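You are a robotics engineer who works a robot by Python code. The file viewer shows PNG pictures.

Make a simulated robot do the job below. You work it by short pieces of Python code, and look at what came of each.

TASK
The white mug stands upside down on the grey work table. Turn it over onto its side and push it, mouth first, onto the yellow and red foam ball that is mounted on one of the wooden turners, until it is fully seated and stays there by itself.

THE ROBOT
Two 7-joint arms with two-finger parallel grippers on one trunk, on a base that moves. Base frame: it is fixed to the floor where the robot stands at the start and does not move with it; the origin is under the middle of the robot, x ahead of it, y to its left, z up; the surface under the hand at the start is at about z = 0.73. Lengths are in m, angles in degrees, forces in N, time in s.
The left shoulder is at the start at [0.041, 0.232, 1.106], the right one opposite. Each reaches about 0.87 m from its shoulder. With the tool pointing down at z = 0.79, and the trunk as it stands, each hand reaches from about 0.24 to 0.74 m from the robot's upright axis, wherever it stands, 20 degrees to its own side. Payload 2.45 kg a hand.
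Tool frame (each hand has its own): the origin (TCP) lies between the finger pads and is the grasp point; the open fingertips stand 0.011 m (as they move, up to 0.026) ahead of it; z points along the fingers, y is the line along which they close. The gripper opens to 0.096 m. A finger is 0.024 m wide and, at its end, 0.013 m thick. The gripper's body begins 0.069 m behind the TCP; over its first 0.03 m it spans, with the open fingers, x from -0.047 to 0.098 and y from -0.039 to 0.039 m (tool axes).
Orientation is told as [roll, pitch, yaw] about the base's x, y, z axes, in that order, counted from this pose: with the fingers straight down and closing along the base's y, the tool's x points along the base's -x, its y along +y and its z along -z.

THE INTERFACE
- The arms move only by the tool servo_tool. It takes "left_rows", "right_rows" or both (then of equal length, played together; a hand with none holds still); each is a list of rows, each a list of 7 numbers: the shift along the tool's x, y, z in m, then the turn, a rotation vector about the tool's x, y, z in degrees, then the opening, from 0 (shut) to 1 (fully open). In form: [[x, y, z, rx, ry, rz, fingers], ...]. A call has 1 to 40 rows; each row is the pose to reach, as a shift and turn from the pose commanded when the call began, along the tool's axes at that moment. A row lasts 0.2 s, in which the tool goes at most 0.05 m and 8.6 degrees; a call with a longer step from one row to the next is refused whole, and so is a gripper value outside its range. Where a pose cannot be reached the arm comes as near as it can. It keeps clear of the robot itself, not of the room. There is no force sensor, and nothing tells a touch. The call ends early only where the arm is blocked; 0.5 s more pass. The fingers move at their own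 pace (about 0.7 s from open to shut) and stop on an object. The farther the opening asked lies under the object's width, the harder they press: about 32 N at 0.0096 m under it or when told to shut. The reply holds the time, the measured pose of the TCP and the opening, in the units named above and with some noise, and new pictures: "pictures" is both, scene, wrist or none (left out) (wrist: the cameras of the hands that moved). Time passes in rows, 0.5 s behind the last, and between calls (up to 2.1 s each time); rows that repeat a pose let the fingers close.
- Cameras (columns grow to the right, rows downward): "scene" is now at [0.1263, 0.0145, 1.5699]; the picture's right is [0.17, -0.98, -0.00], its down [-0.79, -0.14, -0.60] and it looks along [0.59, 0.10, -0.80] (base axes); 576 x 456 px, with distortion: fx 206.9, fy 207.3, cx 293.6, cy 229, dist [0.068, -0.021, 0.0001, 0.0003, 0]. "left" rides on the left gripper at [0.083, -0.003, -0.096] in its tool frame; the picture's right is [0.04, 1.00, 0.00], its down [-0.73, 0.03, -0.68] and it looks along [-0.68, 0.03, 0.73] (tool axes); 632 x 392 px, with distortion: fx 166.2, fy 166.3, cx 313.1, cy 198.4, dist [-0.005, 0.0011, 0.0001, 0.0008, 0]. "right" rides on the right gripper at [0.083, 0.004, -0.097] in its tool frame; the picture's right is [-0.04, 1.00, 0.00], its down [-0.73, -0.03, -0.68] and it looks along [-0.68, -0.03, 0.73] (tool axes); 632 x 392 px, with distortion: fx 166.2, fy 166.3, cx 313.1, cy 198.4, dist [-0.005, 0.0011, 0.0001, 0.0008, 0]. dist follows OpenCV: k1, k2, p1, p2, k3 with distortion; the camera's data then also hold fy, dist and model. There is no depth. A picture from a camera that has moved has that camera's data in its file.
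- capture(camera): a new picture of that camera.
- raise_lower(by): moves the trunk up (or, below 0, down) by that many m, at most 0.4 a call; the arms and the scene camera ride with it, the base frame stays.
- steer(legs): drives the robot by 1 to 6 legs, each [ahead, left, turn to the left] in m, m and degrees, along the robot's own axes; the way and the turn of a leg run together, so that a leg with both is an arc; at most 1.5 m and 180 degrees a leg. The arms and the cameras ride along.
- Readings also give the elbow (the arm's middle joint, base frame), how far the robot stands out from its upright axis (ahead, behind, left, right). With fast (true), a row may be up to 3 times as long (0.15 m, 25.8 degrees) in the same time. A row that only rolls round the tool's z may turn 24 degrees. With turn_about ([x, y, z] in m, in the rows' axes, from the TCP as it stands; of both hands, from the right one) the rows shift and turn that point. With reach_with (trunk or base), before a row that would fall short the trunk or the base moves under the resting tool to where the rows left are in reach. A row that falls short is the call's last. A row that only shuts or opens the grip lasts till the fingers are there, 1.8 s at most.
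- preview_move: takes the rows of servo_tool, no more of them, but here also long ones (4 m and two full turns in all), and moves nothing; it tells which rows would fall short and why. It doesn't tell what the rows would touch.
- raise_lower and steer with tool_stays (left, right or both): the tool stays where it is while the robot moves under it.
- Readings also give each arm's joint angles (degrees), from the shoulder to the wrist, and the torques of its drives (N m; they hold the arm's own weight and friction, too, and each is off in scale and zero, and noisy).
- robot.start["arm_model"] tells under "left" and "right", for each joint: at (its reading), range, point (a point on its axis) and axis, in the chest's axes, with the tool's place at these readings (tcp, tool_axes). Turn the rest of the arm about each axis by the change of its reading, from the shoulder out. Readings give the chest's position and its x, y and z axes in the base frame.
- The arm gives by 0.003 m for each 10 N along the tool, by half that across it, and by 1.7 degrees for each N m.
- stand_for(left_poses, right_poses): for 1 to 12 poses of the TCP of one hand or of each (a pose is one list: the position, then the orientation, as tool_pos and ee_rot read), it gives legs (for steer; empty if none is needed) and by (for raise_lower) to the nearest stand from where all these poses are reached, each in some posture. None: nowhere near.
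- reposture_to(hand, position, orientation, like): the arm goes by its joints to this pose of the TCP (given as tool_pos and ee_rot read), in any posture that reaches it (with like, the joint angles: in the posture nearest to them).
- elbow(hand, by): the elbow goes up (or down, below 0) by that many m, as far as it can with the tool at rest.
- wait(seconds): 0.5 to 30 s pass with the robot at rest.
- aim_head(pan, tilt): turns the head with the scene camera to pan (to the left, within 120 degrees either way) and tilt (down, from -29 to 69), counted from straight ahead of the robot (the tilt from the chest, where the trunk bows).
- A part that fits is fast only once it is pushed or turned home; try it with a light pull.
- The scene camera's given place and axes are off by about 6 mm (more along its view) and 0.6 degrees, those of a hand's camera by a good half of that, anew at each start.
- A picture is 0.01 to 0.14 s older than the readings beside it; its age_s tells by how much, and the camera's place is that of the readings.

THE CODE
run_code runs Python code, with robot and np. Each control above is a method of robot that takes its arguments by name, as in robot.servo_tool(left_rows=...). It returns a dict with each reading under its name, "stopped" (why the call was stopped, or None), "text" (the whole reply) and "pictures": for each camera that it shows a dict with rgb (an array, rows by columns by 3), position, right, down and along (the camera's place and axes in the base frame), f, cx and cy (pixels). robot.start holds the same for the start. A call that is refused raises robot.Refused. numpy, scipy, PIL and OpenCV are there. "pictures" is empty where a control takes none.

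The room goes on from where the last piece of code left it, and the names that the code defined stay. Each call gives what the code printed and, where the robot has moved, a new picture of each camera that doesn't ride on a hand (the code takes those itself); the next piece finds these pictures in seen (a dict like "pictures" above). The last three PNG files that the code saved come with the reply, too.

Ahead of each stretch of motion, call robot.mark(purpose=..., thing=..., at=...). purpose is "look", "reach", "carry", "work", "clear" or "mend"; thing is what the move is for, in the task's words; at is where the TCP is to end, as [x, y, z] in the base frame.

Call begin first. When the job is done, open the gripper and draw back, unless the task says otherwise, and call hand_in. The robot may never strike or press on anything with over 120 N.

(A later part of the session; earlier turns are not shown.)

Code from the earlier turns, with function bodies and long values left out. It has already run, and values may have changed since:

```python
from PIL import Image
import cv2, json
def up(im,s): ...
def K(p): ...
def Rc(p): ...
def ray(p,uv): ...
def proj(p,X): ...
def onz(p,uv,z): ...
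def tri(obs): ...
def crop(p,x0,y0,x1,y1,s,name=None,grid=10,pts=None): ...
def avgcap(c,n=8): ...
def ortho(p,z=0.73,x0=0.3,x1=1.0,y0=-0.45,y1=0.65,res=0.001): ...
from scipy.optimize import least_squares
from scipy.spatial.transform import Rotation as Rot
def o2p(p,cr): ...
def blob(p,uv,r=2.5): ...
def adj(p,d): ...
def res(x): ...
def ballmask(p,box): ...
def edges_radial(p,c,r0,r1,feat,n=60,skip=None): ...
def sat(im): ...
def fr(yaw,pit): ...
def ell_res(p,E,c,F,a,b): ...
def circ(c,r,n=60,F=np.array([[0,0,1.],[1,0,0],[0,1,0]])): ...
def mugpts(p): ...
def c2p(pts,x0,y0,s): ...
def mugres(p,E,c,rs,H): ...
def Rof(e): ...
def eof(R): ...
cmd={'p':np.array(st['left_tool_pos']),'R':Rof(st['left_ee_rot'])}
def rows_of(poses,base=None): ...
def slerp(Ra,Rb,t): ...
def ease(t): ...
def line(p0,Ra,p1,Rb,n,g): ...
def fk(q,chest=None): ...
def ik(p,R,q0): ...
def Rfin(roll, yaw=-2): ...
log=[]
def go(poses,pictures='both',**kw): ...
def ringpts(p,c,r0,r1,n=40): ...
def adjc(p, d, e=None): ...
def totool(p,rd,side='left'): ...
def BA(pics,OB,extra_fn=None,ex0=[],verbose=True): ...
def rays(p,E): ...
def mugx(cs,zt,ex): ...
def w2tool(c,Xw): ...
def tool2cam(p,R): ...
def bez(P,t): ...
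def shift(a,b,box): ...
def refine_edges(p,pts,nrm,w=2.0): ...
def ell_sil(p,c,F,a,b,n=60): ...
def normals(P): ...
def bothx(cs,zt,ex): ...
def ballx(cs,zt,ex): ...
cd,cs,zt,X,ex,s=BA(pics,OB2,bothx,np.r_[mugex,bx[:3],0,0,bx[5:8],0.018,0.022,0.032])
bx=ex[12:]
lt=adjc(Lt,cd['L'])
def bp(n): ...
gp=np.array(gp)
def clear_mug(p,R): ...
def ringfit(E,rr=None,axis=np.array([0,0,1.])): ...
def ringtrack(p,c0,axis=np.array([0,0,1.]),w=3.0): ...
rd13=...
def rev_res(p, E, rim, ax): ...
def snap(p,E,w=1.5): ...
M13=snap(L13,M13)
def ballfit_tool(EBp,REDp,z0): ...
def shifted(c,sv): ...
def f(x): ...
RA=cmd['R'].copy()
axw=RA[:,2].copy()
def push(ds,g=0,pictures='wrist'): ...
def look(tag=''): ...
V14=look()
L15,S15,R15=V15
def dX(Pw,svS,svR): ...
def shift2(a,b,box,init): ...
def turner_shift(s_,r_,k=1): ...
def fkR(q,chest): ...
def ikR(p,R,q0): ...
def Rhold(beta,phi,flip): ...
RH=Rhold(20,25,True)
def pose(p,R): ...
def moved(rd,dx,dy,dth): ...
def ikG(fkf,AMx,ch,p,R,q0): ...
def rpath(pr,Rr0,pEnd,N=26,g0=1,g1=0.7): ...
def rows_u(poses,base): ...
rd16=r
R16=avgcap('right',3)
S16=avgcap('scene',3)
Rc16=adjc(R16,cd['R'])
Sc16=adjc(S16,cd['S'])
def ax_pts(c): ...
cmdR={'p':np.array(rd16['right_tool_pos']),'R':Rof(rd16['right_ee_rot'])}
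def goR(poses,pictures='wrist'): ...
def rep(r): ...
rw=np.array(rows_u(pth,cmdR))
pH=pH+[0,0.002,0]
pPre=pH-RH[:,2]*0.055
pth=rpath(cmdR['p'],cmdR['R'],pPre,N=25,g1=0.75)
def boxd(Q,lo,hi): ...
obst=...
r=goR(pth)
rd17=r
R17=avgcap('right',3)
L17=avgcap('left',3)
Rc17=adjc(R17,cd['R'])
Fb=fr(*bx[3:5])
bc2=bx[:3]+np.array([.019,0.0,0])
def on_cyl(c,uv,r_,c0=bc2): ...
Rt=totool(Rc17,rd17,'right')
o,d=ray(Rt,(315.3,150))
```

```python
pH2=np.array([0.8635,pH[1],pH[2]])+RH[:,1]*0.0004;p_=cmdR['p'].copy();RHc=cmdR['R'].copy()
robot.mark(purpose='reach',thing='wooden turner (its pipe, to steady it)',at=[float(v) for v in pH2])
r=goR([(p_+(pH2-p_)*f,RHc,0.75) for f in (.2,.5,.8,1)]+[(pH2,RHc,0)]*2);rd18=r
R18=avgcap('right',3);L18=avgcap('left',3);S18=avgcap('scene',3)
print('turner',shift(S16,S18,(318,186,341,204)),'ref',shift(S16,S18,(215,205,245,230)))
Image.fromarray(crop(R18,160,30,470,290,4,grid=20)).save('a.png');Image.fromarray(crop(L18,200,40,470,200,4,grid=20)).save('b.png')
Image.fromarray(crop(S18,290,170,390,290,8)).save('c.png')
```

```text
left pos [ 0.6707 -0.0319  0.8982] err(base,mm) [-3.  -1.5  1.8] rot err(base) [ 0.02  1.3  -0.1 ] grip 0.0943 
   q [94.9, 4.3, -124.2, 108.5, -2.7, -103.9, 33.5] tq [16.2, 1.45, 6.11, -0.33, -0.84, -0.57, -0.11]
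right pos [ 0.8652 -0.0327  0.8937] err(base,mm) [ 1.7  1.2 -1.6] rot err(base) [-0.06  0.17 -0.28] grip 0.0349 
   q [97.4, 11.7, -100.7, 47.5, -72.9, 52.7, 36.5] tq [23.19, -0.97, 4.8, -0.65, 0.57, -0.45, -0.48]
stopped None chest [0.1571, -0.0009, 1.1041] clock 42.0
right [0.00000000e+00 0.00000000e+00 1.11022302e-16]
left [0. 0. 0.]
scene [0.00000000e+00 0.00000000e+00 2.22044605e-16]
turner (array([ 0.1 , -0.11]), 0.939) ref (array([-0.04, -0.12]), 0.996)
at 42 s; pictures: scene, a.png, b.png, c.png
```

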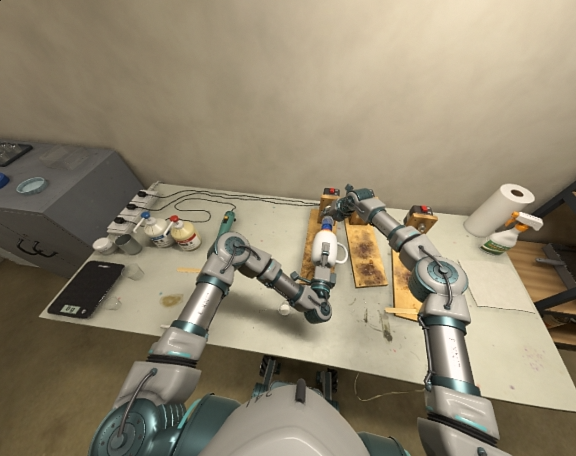

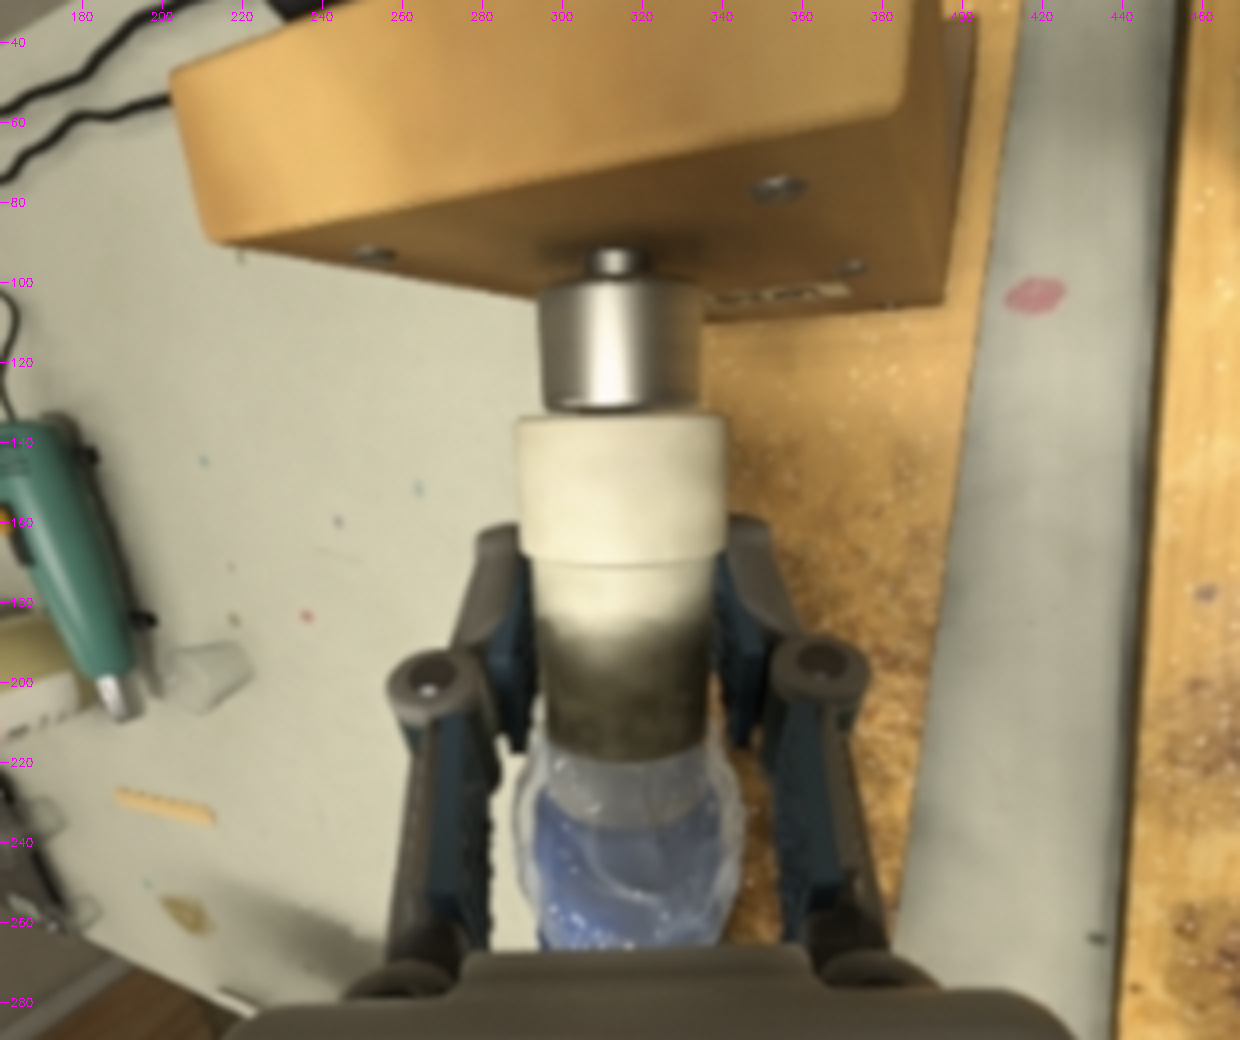

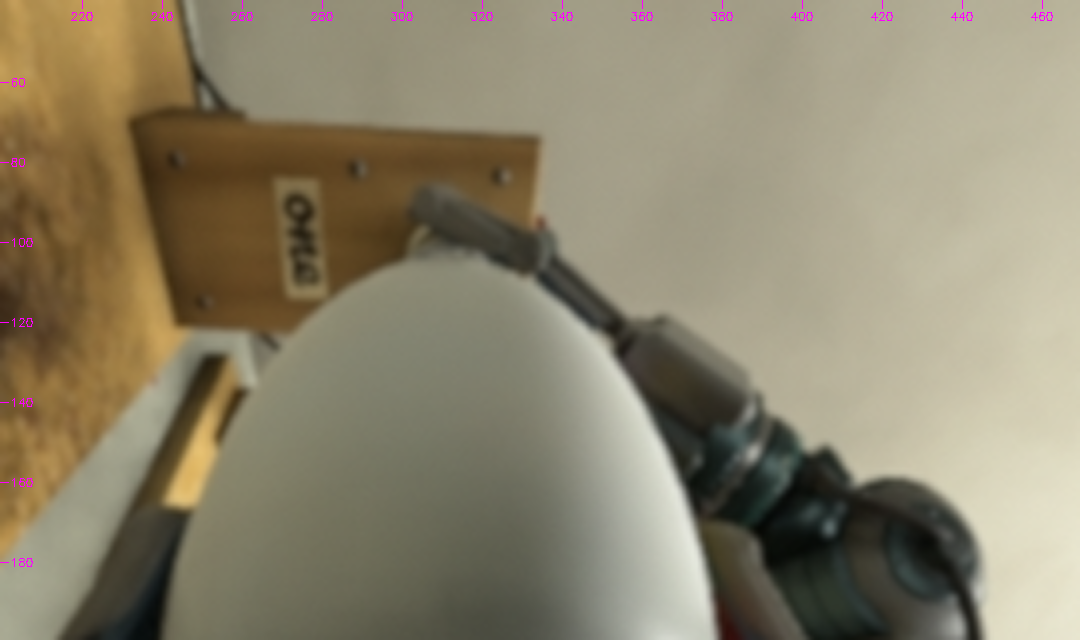

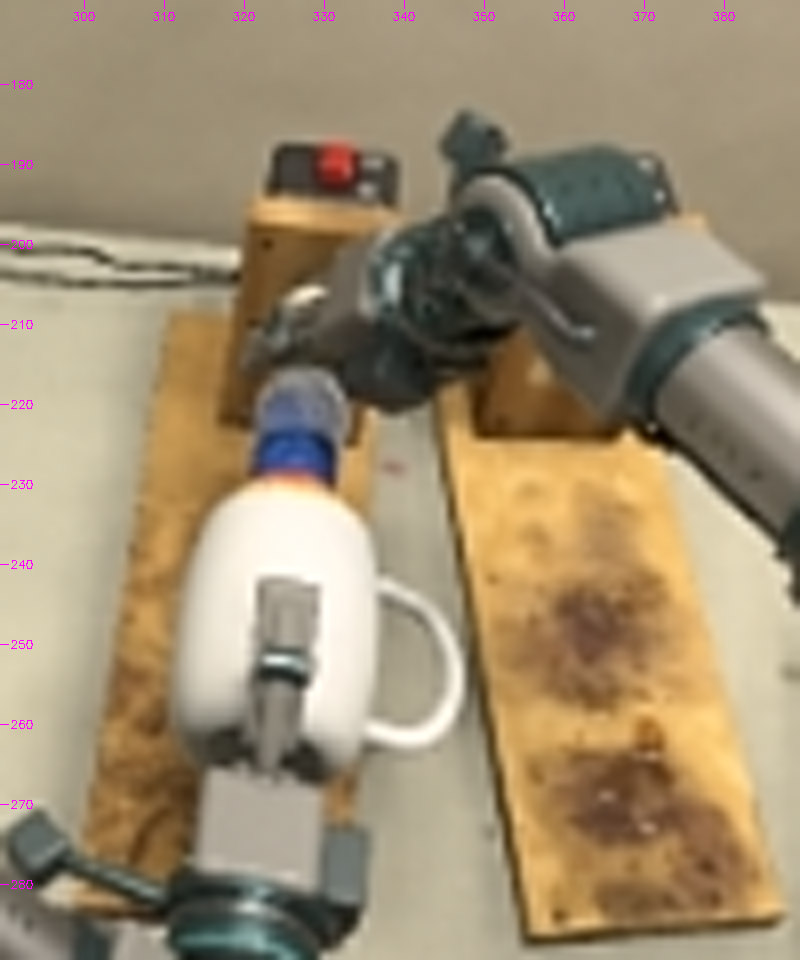

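```python
def both(pl,pr,pictures='wrist'):
    r=robot.servo_tool(left_rows=rows_u(pl,cmd),right_rows=rows_u(pr,cmdR),pictures=pictures)
    cmd['p'],cmd['R']=pl[-1][0].copy(),pl[-1][1].copy();cmdR['p'],cmdR['R']=pr[-1][0].copy(),pr[-1][1].copy();rep(r);log.append(r);return r
# distance of the post from the left hand, by its screws
def screws(p,init):
    return np.array([blob(p,u,1.8) for u in init])
sc14=screws(V14[0],[(243.5,78.5),(287.5,80.5),(322.5,82.5),(250.5,113)]);sc18=screws(L18,[(243.5,79),(288.7,81.5),(324.5,83.3),(250.5,115)])
def postfit(sc,ref=None):
    o,d=rays(lt,sc);o0,d0=rays(lt,sc14);Z0=0.9115-0.6360;P=o0+d0*((Z0-o0[2])/d0[:,2])[:,None]
    def f(x):
        Q=(P-[0,0,.05])@Rot.from_rotvec([x[1],x[2],x[3]]).as_matrix().T+[0,0,.05]-[0,0,x[0]];return np.r_[(proj(lt,Q)-sc).ravel(),x[1:]*10]
    s=least_squares(f,np.zeros(4),x_scale=1e-3);return round(s.x[0]*1000,1),np.degrees(s.x[1:]).round(2),abs(s.fun).max().round(2)
print('advance on the ball since d=0.094:',postfit(sc18))
pB=cmd['p'].copy();RB=Rot.from_euler('y',0.6,degrees=True).as_matrix()@RA;axp=Rot.from_euler('y',0.9,degrees=True).as_matrix()@axw
pRB=cmdR['p'].copy();axr=np.array([1,-0.014,0])
robot.mark(purpose='work',thing='white mug onto the foam ball',at=[float(v) for v in pB+axp*0.025])
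fs=np.array([.12,.3,.48,.66,.84,1])
r=both([(pB+axp*0.012*f+[0,0,.0005*f],slerp(RA,RB,f),0) for f in fs],[(pRB-axr*0.014*f,RHc,0) for f in fs])
def look2(init):
    l=avgcap('left',3);s_=avgcap('scene',3);r_=avgcap('right',3)
    print('right grip slip',shift(R18,r_,(285,125,345,178)),'left grip',shift(L18,l,(258,205,362,258)))
    print('turner S',shift2(S18,s_,(320,186,340,199),(0,1)),'ref',shift2(S18,s_,(215,205,245,230),(0,0)))
    Image.fromarray(crop(r_,160,30,470,290,4,grid=20)).save('a.png');Image.fromarray(crop(l,200,40,440,280,5,grid=10)).save('b.png')
    Image.fromarray(crop(s_,290,170,390,290,8)).save('c.png');return l,s_,r_
V19=look2(None)
```

```text
advance on the ball since d=0.094: (np.float64(14.1), array([-0.75,  0.12,  0.06]), np.float64(0.67))
left pos [ 0.6703 -0.0334  0.8972] err(base,mm) [-15.4  -2.8   0.6] rot err(base) [ 0.32  0.49 -0.4 ] grip 0.0946 
   q [94.8, 4.2, -124.3, 108.7, -3.1, -104.0, 33.2] tq [21.37, 9.69, 6.89, -9.43, -0.52, -0.68, 0.07]
right pos [ 0.8578 -0.0349  0.8936] err(base,mm) [ 8.3 -1.2 -1.7] rot err(base) [-0.24 -0.31 -1.02] grip 0.0349 
   q [98.3, 13.7, -102.0, 52.2, -74.7, 51.1, 40.5] tq [19.65, -5.82, 4.71, 6.31, 2.87, 3.84, -0.5]
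stopped None chest [0.1583, -0.0009, 1.1043] clock 43.4
left [0.0000000e+00 6.9388939e-18 0.0000000e+00]
scene [0. 0. 0.]
right [0. 0. 0.]
right grip slip (array([-0.28, -0.72]), 0.997) left grip (array([-0.31,  7.51]), 0.967)
turner S [0.38977051 0.88140869] ref [-0.01652527 -0.01541138]
at 43 s; pictures: scene, a.png, b.png, c.png
```

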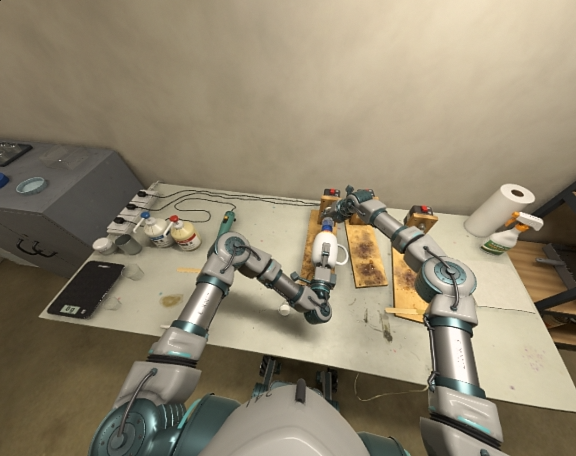

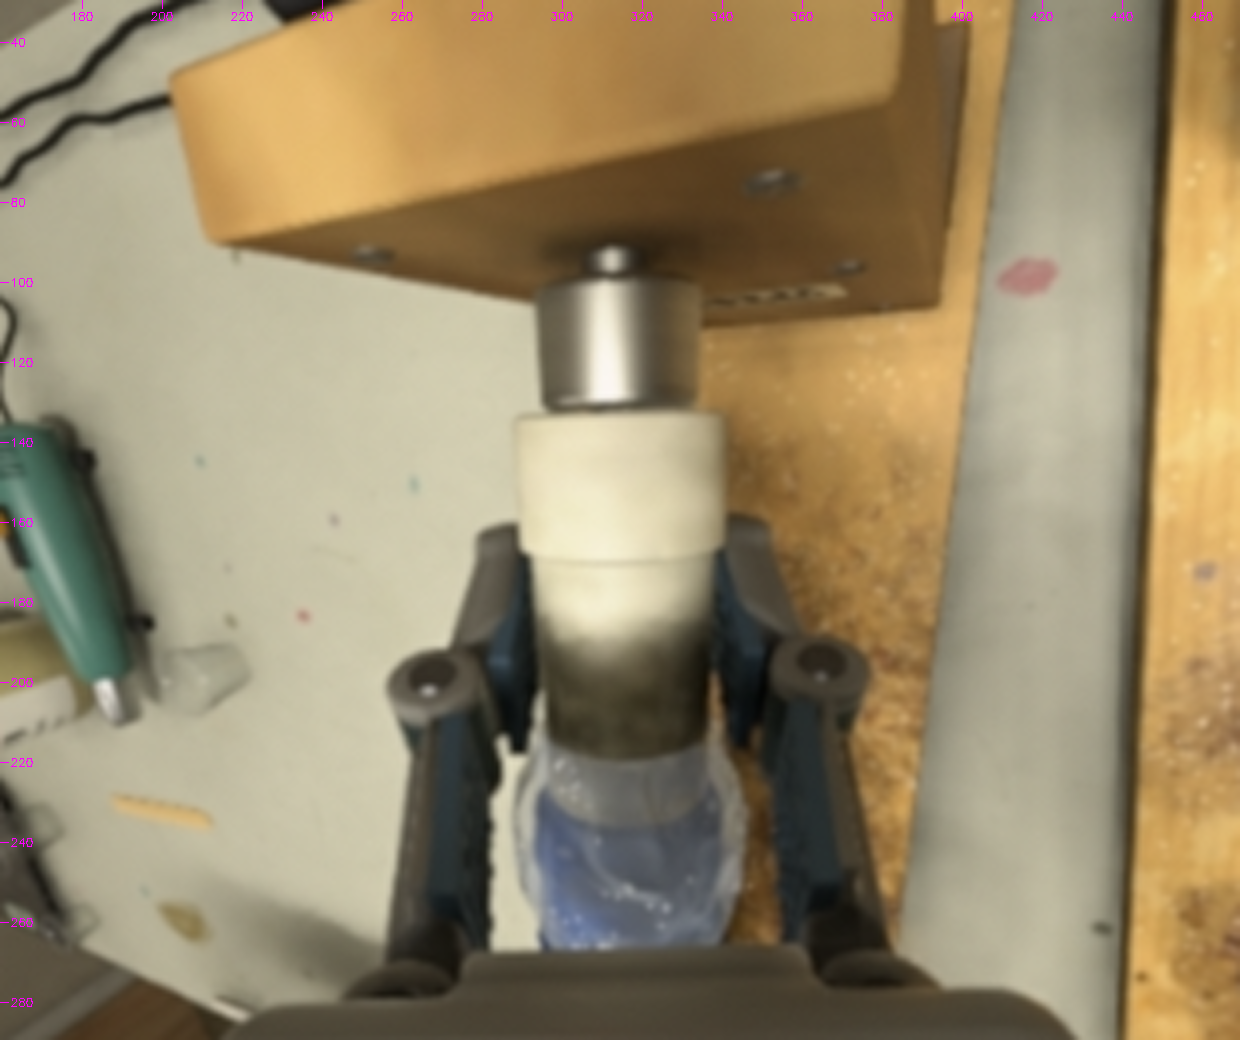

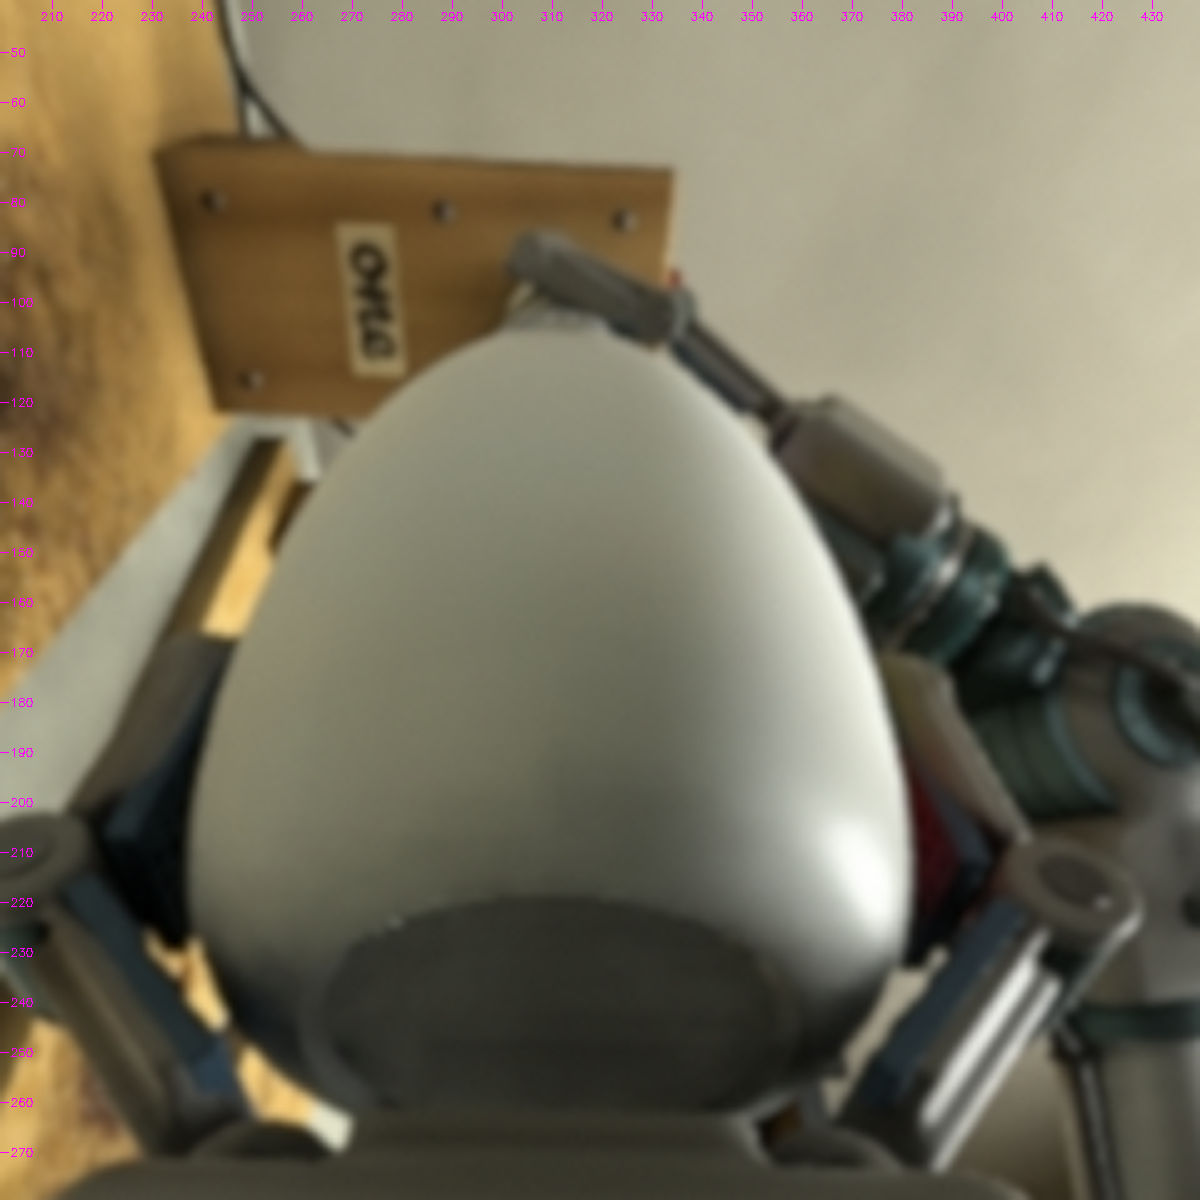

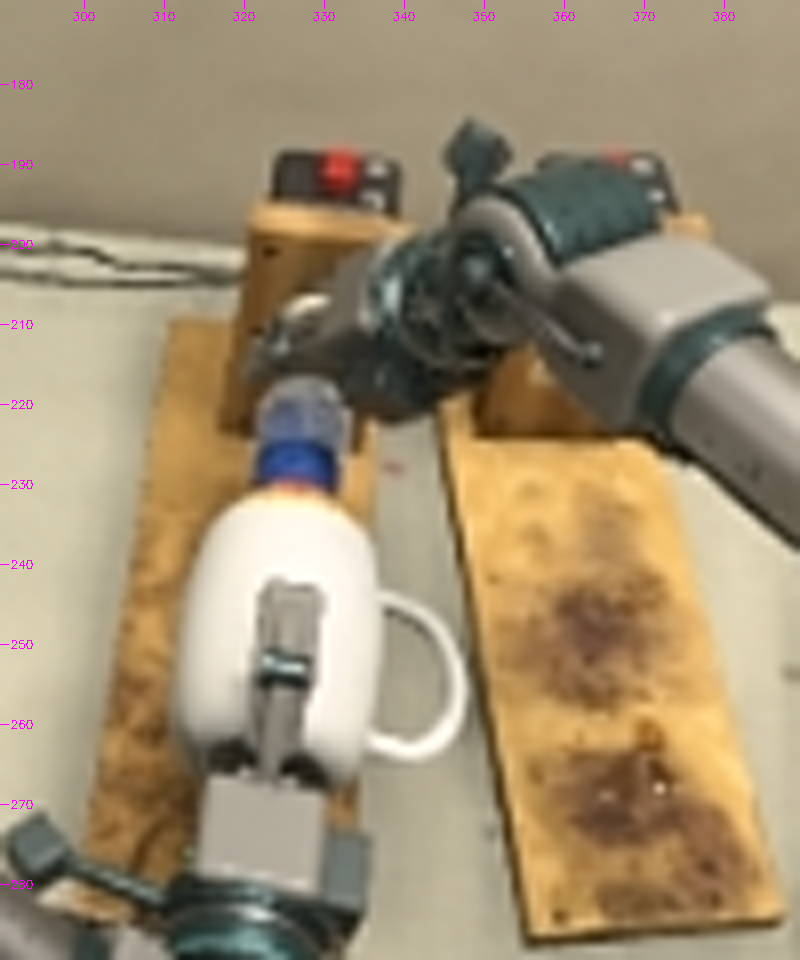

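```python
L19,S19,R19=V19
sc19=screws(L19,[(242,79.5),(288.3,81.7),(324.5,83.3),(249.8,115.3)])
print('hand toward post: before',postfit(sc18),'now',postfit(sc19))
def base_edge(p,v0):
    g=cv2.GaussianBlur(p['rgb'].astype(np.float32).mean(2),(0,0),.8);out=[]
    for u in range(296,324,3):
        vs=np.arange(v0-5,v0+5,.1);v=cv2.remap(g,np.full((1,len(vs)),u,np.float32),vs[None].astype(np.float32),cv2.INTER_CUBIC)[0];out.append((u,vs[np.argmin(np.gradient(v))]))
    return np.array(out)
def base_z(p,v0,rr=0.029):
    o,d=rays(lt,base_edge(p,v0));zs=np.arange(-.07,-.03,.0001)
    return np.median([zs[np.argmin([abs(np.linalg.norm((o+dd*(z-o[2])/dd[2])[:2])-rr) for z in zs])] for dd in d])
print('base z',[round(base_z(p,v),4) for p,v in ((V14[0],210),(L15,210),(L18,210),(L19,218))])
def mugfit_tool(p,E,z0):
    E=snap(p,E)
    def f(x):
        ax=np.array([x[3],x[4],1]);ax/=np.linalg.norm(ax);return np.r_[rev_res(lt,E,x[:3],ax)*1000/.4,(x[0]+.0009-(x[3]+.021)*.06)/.0005,(x[3]+.021)/.01,x[4]/.03]
    s=least_squares(f,[0,0,z0,0,0],loss='soft_l1',x_scale=1e-3);return s.x.round(4)
M19=c2p([(550,325),(490,340),(420,378),(370,420),(310,495),(270,570),(235,640),(200,740),(188,860),(200,950),(680,365),(740,410),(800,490),(850,590),(880,670),(905,770),(914,880),(900,965)],200,40,5)
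print('rim in tool now',mugfit_tool(L19,M19,0.069),'before',mugfit_tool(L18,M13,0.074))
for a,n in ((S18,'before'),(S19,'now')):
    print(n,'handle',shift2(S18,a,(338,240,350,266),(0,.5)),'blue',shift2(S18,a,(321,216,333,229),(0,.5)))
print('mm per px',[(1e3*.001/(proj(Sc16,[x_,y_,z_])[0][1]-proj(Sc16,[x_+.001,y_,z_])[0][1])).round(2) for x_,y_,z_ in ((.68,-.11,.897),(.81,-.034,.915))])
Image.fromarray(np.hstack([crop(S18,305,210,355,270,14),crop(S19,305,210,355,270,14)])).save('a.png')
```

```text
hand toward post: before (np.float64(14.1), array([-0.75,  0.12,  0.06]), np.float64(0.67)) now (np.float64(16.0), array([-0.42,  0.27, -0.28]), np.float64(0.43))
base z [np.float64(-0.0498), np.float64(-0.0499), np.float64(-0.0497), np.float64(-0.0548)]
rim in tool now [-0.0012  0.0001  0.071  -0.026  -0.0027] before [-0.0009  0.0002  0.0751 -0.0233  0.0019]
before handle [-0.0088501   0.00317383] blue [ 0.01248169 -0.00698853]
now handle [0.34432983 1.50985718] blue [0.15374756 1.27432251]
mm per px [np.float64(4.28), np.float64(5.28)]
at 43 s; pictures: a.png
```

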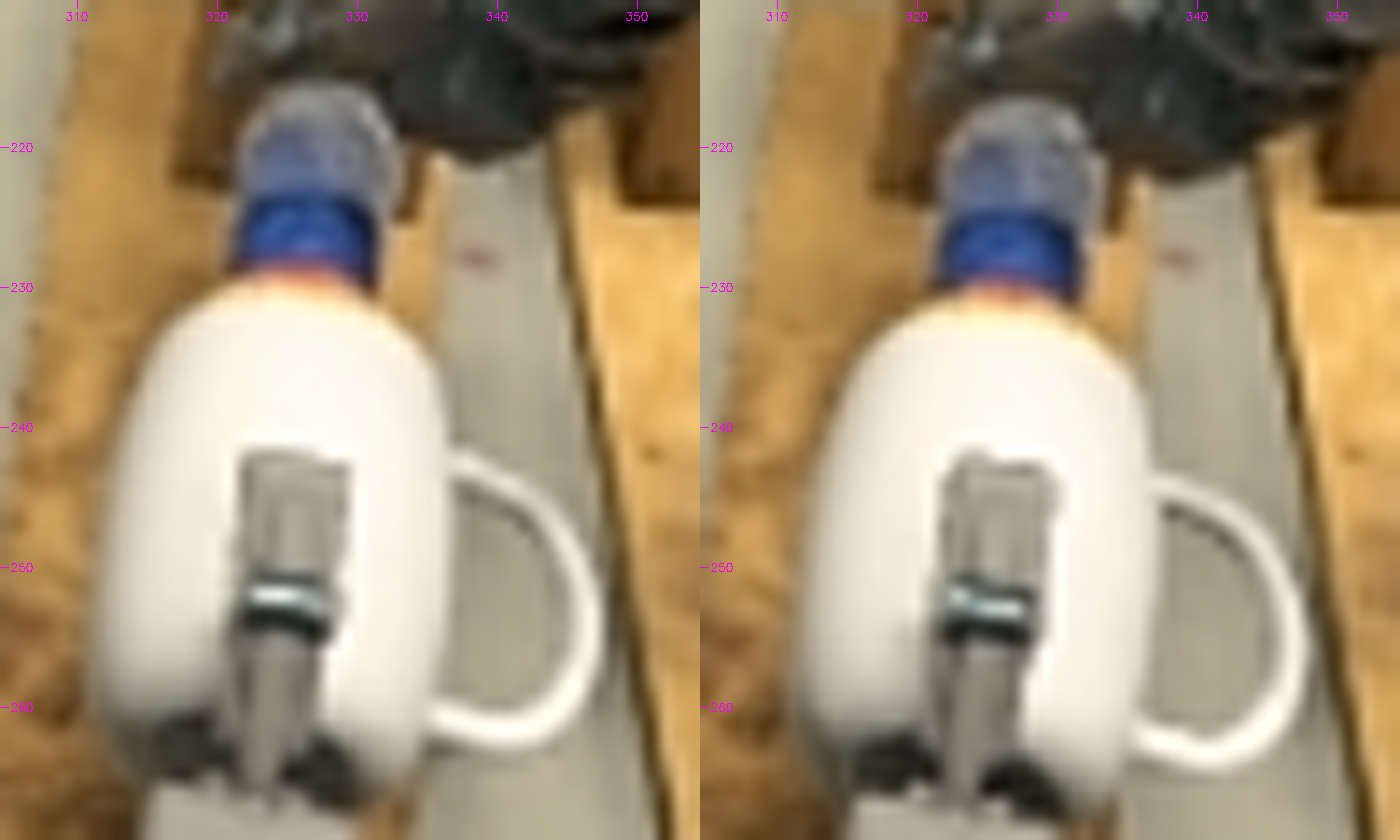

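```python
def jac(fkf,q,ch):
    p,R,_=fkf(q,ch);J=[]
    for i in range(7):
        q2=np.array(q,float);q2[i]+=.01;p2,R2,_=fkf(q2,ch);J.append(np.r_[p2-p,Rot.from_matrix(R2@R.T).as_rotvec()]/np.radians(.01))
    return np.array(J).T
def wrench(r,r0,h):
    J=jac(fk if h=='left' else fkR,r[h+'_joint angles'],r);dt=np.array(r[h+'_joint torques'])-r0[h+'_joint torques']
    w=1/np.array([1,1,.7,.7,.25,.25,.2]);A=np.vstack([J.T*w[:,None],np.c_[np.zeros((3,3)),np.eye(3)]/0.7]);x=np.linalg.lstsq(A,np.r_[dt*w,0,0,0],rcond=None)[0]
    return x.round(1),(J.T@x-dt).round(1)
rd19=log[-1]
print('left',wrench(rd19,rd18,'left'));print('right',wrench(rd19,rd18,'right'))
print('left vs free at same posture',wrench(rd19,rd13,'left'),wrench(rd18,rd13,'left'))
```

```text
left (array([29. ,  0.5, -0.5, -0.2,  0.3,  0.1]), array([ 0.2, -0.3, -0.3, -0.1, -0. , -0. ,  0. ]))
right (array([-27.9,  -1.5,   3.8,  -0.4,   0.2,  -0. ]), array([ 0.3,  0.4, -0.4,  0.3,  0.1, -0.1, -0. ]))
left vs free at same posture (array([28.7,  0.1, -4.4, -0.1,  0.5, -0. ]), array([ 0. , -0.5, -0.3, -0.2, -0. , -0. ,  0. ])) (array([-0.3, -0.4, -4. ,  0.1,  0.2, -0.1]), array([-0.1, -0.2, -0.1, -0.1, -0. , -0. ,  0. ]))
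at 43 s; pictures: none, as the robot has not moved
```

```python
pB2=cmd['p'].copy();pRB2=cmdR['p'].copy();fs=np.array([.2,.4,.6,.8,1])
r=both([(pB2+axp*0.008*f,RB,0) for f in fs],[(pRB2-axr*0.007*f,RHc,0) for f in fs]);rd20=r
print('left',wrench(r,rd18,'left')[0],'right',wrench(r,rd18,'right')[0])
V20=look2(None);L20,S20,R20=V20
def adv(s_):
    h=shift2(S18,s_,(338,240,350,266),(0,1.5));b=shift2(S18,s_,(321,216,333,229),(0,1.5));return 'mug back %.1f ball back %.1f gain %.1f mm'%(h[1]*4.28,b[1]*5.28,b[1]*5.28-h[1]*4.28)
print(adv(S20),'base z',base_z(L20,220))
```

```text
left pos [ 0.6749 -0.034   0.8971] err(base,mm) [-18.8  -3.3   0.7] rot err(base) [ 0.13  0.9  -0.5 ] grip 0.0946 
   q [94.6, 4.4, -123.8, 107.8, -2.7, -102.7, 33.0] tq [21.52, 10.66, 6.23, -11.93, -0.57, 0.31, -0.06]
right pos [ 0.8526 -0.0357  0.8953] err(base,mm) [10.1 -2.1 -0. ] rot err(base) [-0.28 -0.6  -0.92] grip 0.0349 
   q [99.4, 14.7, -104.0, 55.1, -74.4, 49.7, 42.2] tq [19.25, -6.87, 5.6, 6.94, 3.54, 3.65, -0.45]
stopped None chest [0.1556, 0.0011, 1.1051] clock 45.0
left [39.1 -2.8 -4.7 -0.1  0.  -0.1] right [-28.1  -0.1   4.1  -0.1   0.4   0.1]
left [0. 0. 0.]
scene [0. 0. 0.]
right [0.00000000e+00 1.38777878e-17 0.00000000e+00]
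right grip slip (array([ -0.85, -11.25]), 0.931) left grip (array([ 4.8 , 18.07]), 0.716)
turner S [0.35913086 1.02636719] ref [0.13414001 0.00526428]
mug back 6.6 ball back 7.6 gain 1.0 mm base z -0.05744999999999965
at 45 s; pictures: scene, a.png, b.png, c.png
```

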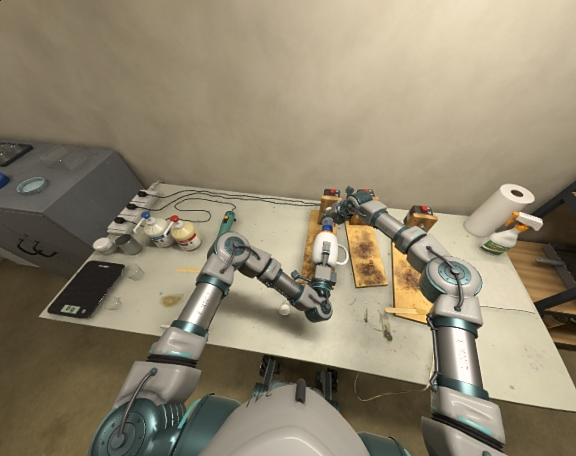

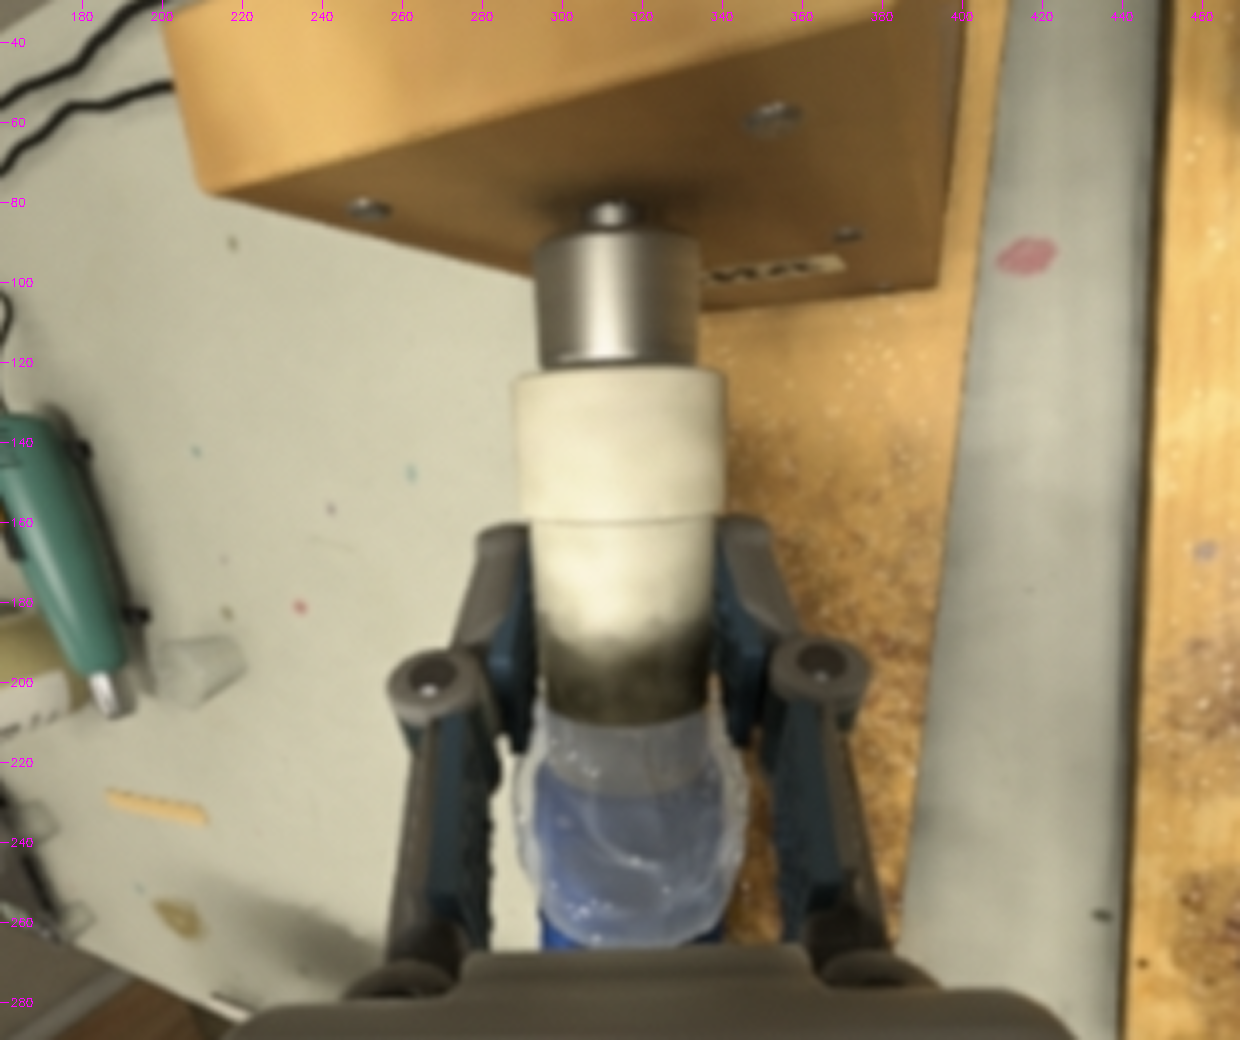

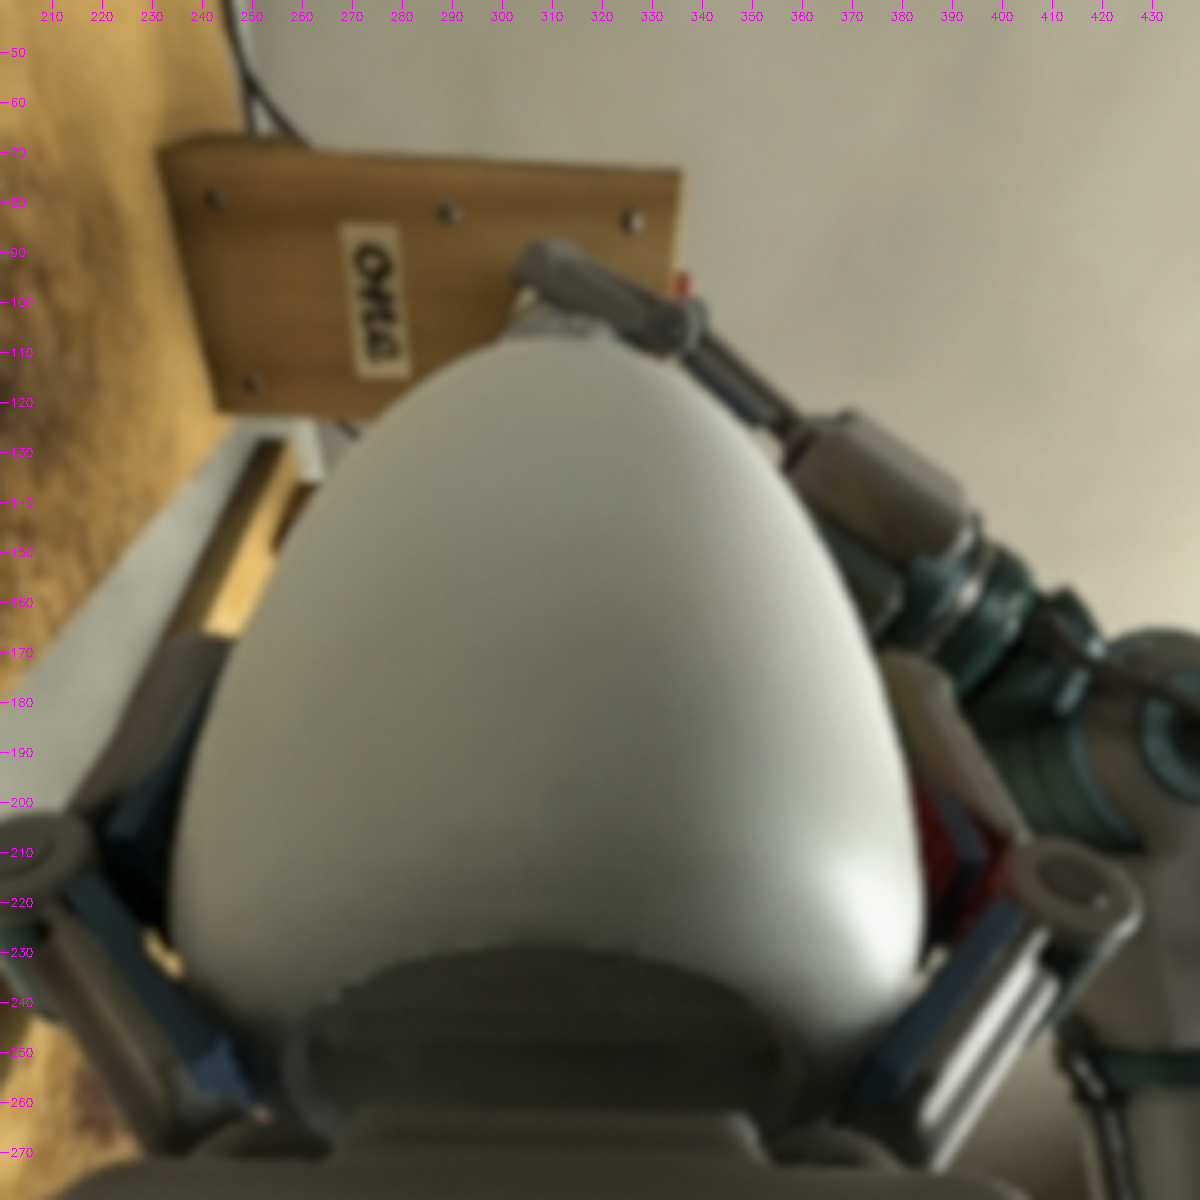

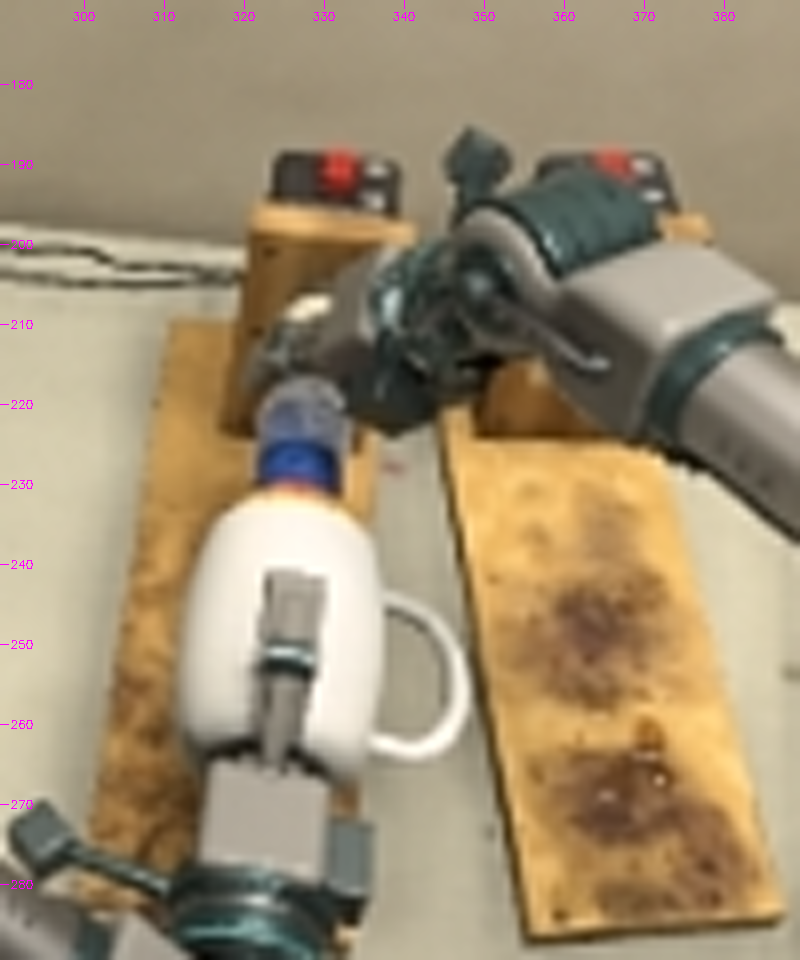

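```python
pB3=cmd['p'].copy();pRB3=cmdR['p'].copy();fs=np.array([.18,.4,.62,.8,.92,1])
robot.mark(purpose='work',thing='white mug (light pull to try the fit)',at=[float(v) for v in pB3-axp*0.023])
r=both([(pB3-axp*0.023*f,RB,0) for f in fs],[(pRB3+axr*0.0084*f,RHc,0) for f in fs]);rd21=r
print('left',wrench(r,rd18,'left')[0],'right',wrench(r,rd18,'right')[0])
V21=look2(None);L21,S21,R21=V21
print(adv(S21),'base z',base_z(L20,228),base_z(L21,228))
```

```text
left pos [ 0.6706 -0.0315  0.8978] err(base,mm) [-0.1 -1.1  0.8] rot err(base) [0.33 1.1  0.  ] grip 0.0946 
   q [95.2, 4.4, -124.1, 108.9, -2.1, -103.8, 33.3] tq [16.54, -0.21, 8.09, 1.24, -1.54, -0.9, 0.13]
right pos [ 0.8484 -0.033   0.895 ] err(base,mm) [-2.5  0.7 -0.3] rot err(base) [-0.17  0.09 -0.41] grip 0.0349 
   q [99.7, 14.7, -103.8, 55.6, -73.9, 50.4, 42.2] tq [23.21, 0.16, 5.54, -3.06, -0.15, -1.44, -0.34]
stopped None chest [0.1567, -0.0017, 1.1028] clock 46.5
left [-5.7 -1.1  4.3 -0.2  0.1  0.2] right [ 8.5  0.9 -1.3 -0.   0.2 -0.1]
left [0.00000000e+00 0.00000000e+00 1.11022302e-16]
scene [0. 0. 0.]
right [0. 0. 0.]
right grip slip (array([ -0.92, -11.06]), 0.935) left grip (array([ 5.2 , 18.09]), 0.717)
turner S [-0.71786499  1.34474182] ref [-0.19764709 -0.03761292]
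mug back 9.2 ball back 9.7 gain 0.5 mm base z -0.05954999999999971 -0.0593999999999997
at 47 s; pictures: scene, a.png, b.png, c.png
```

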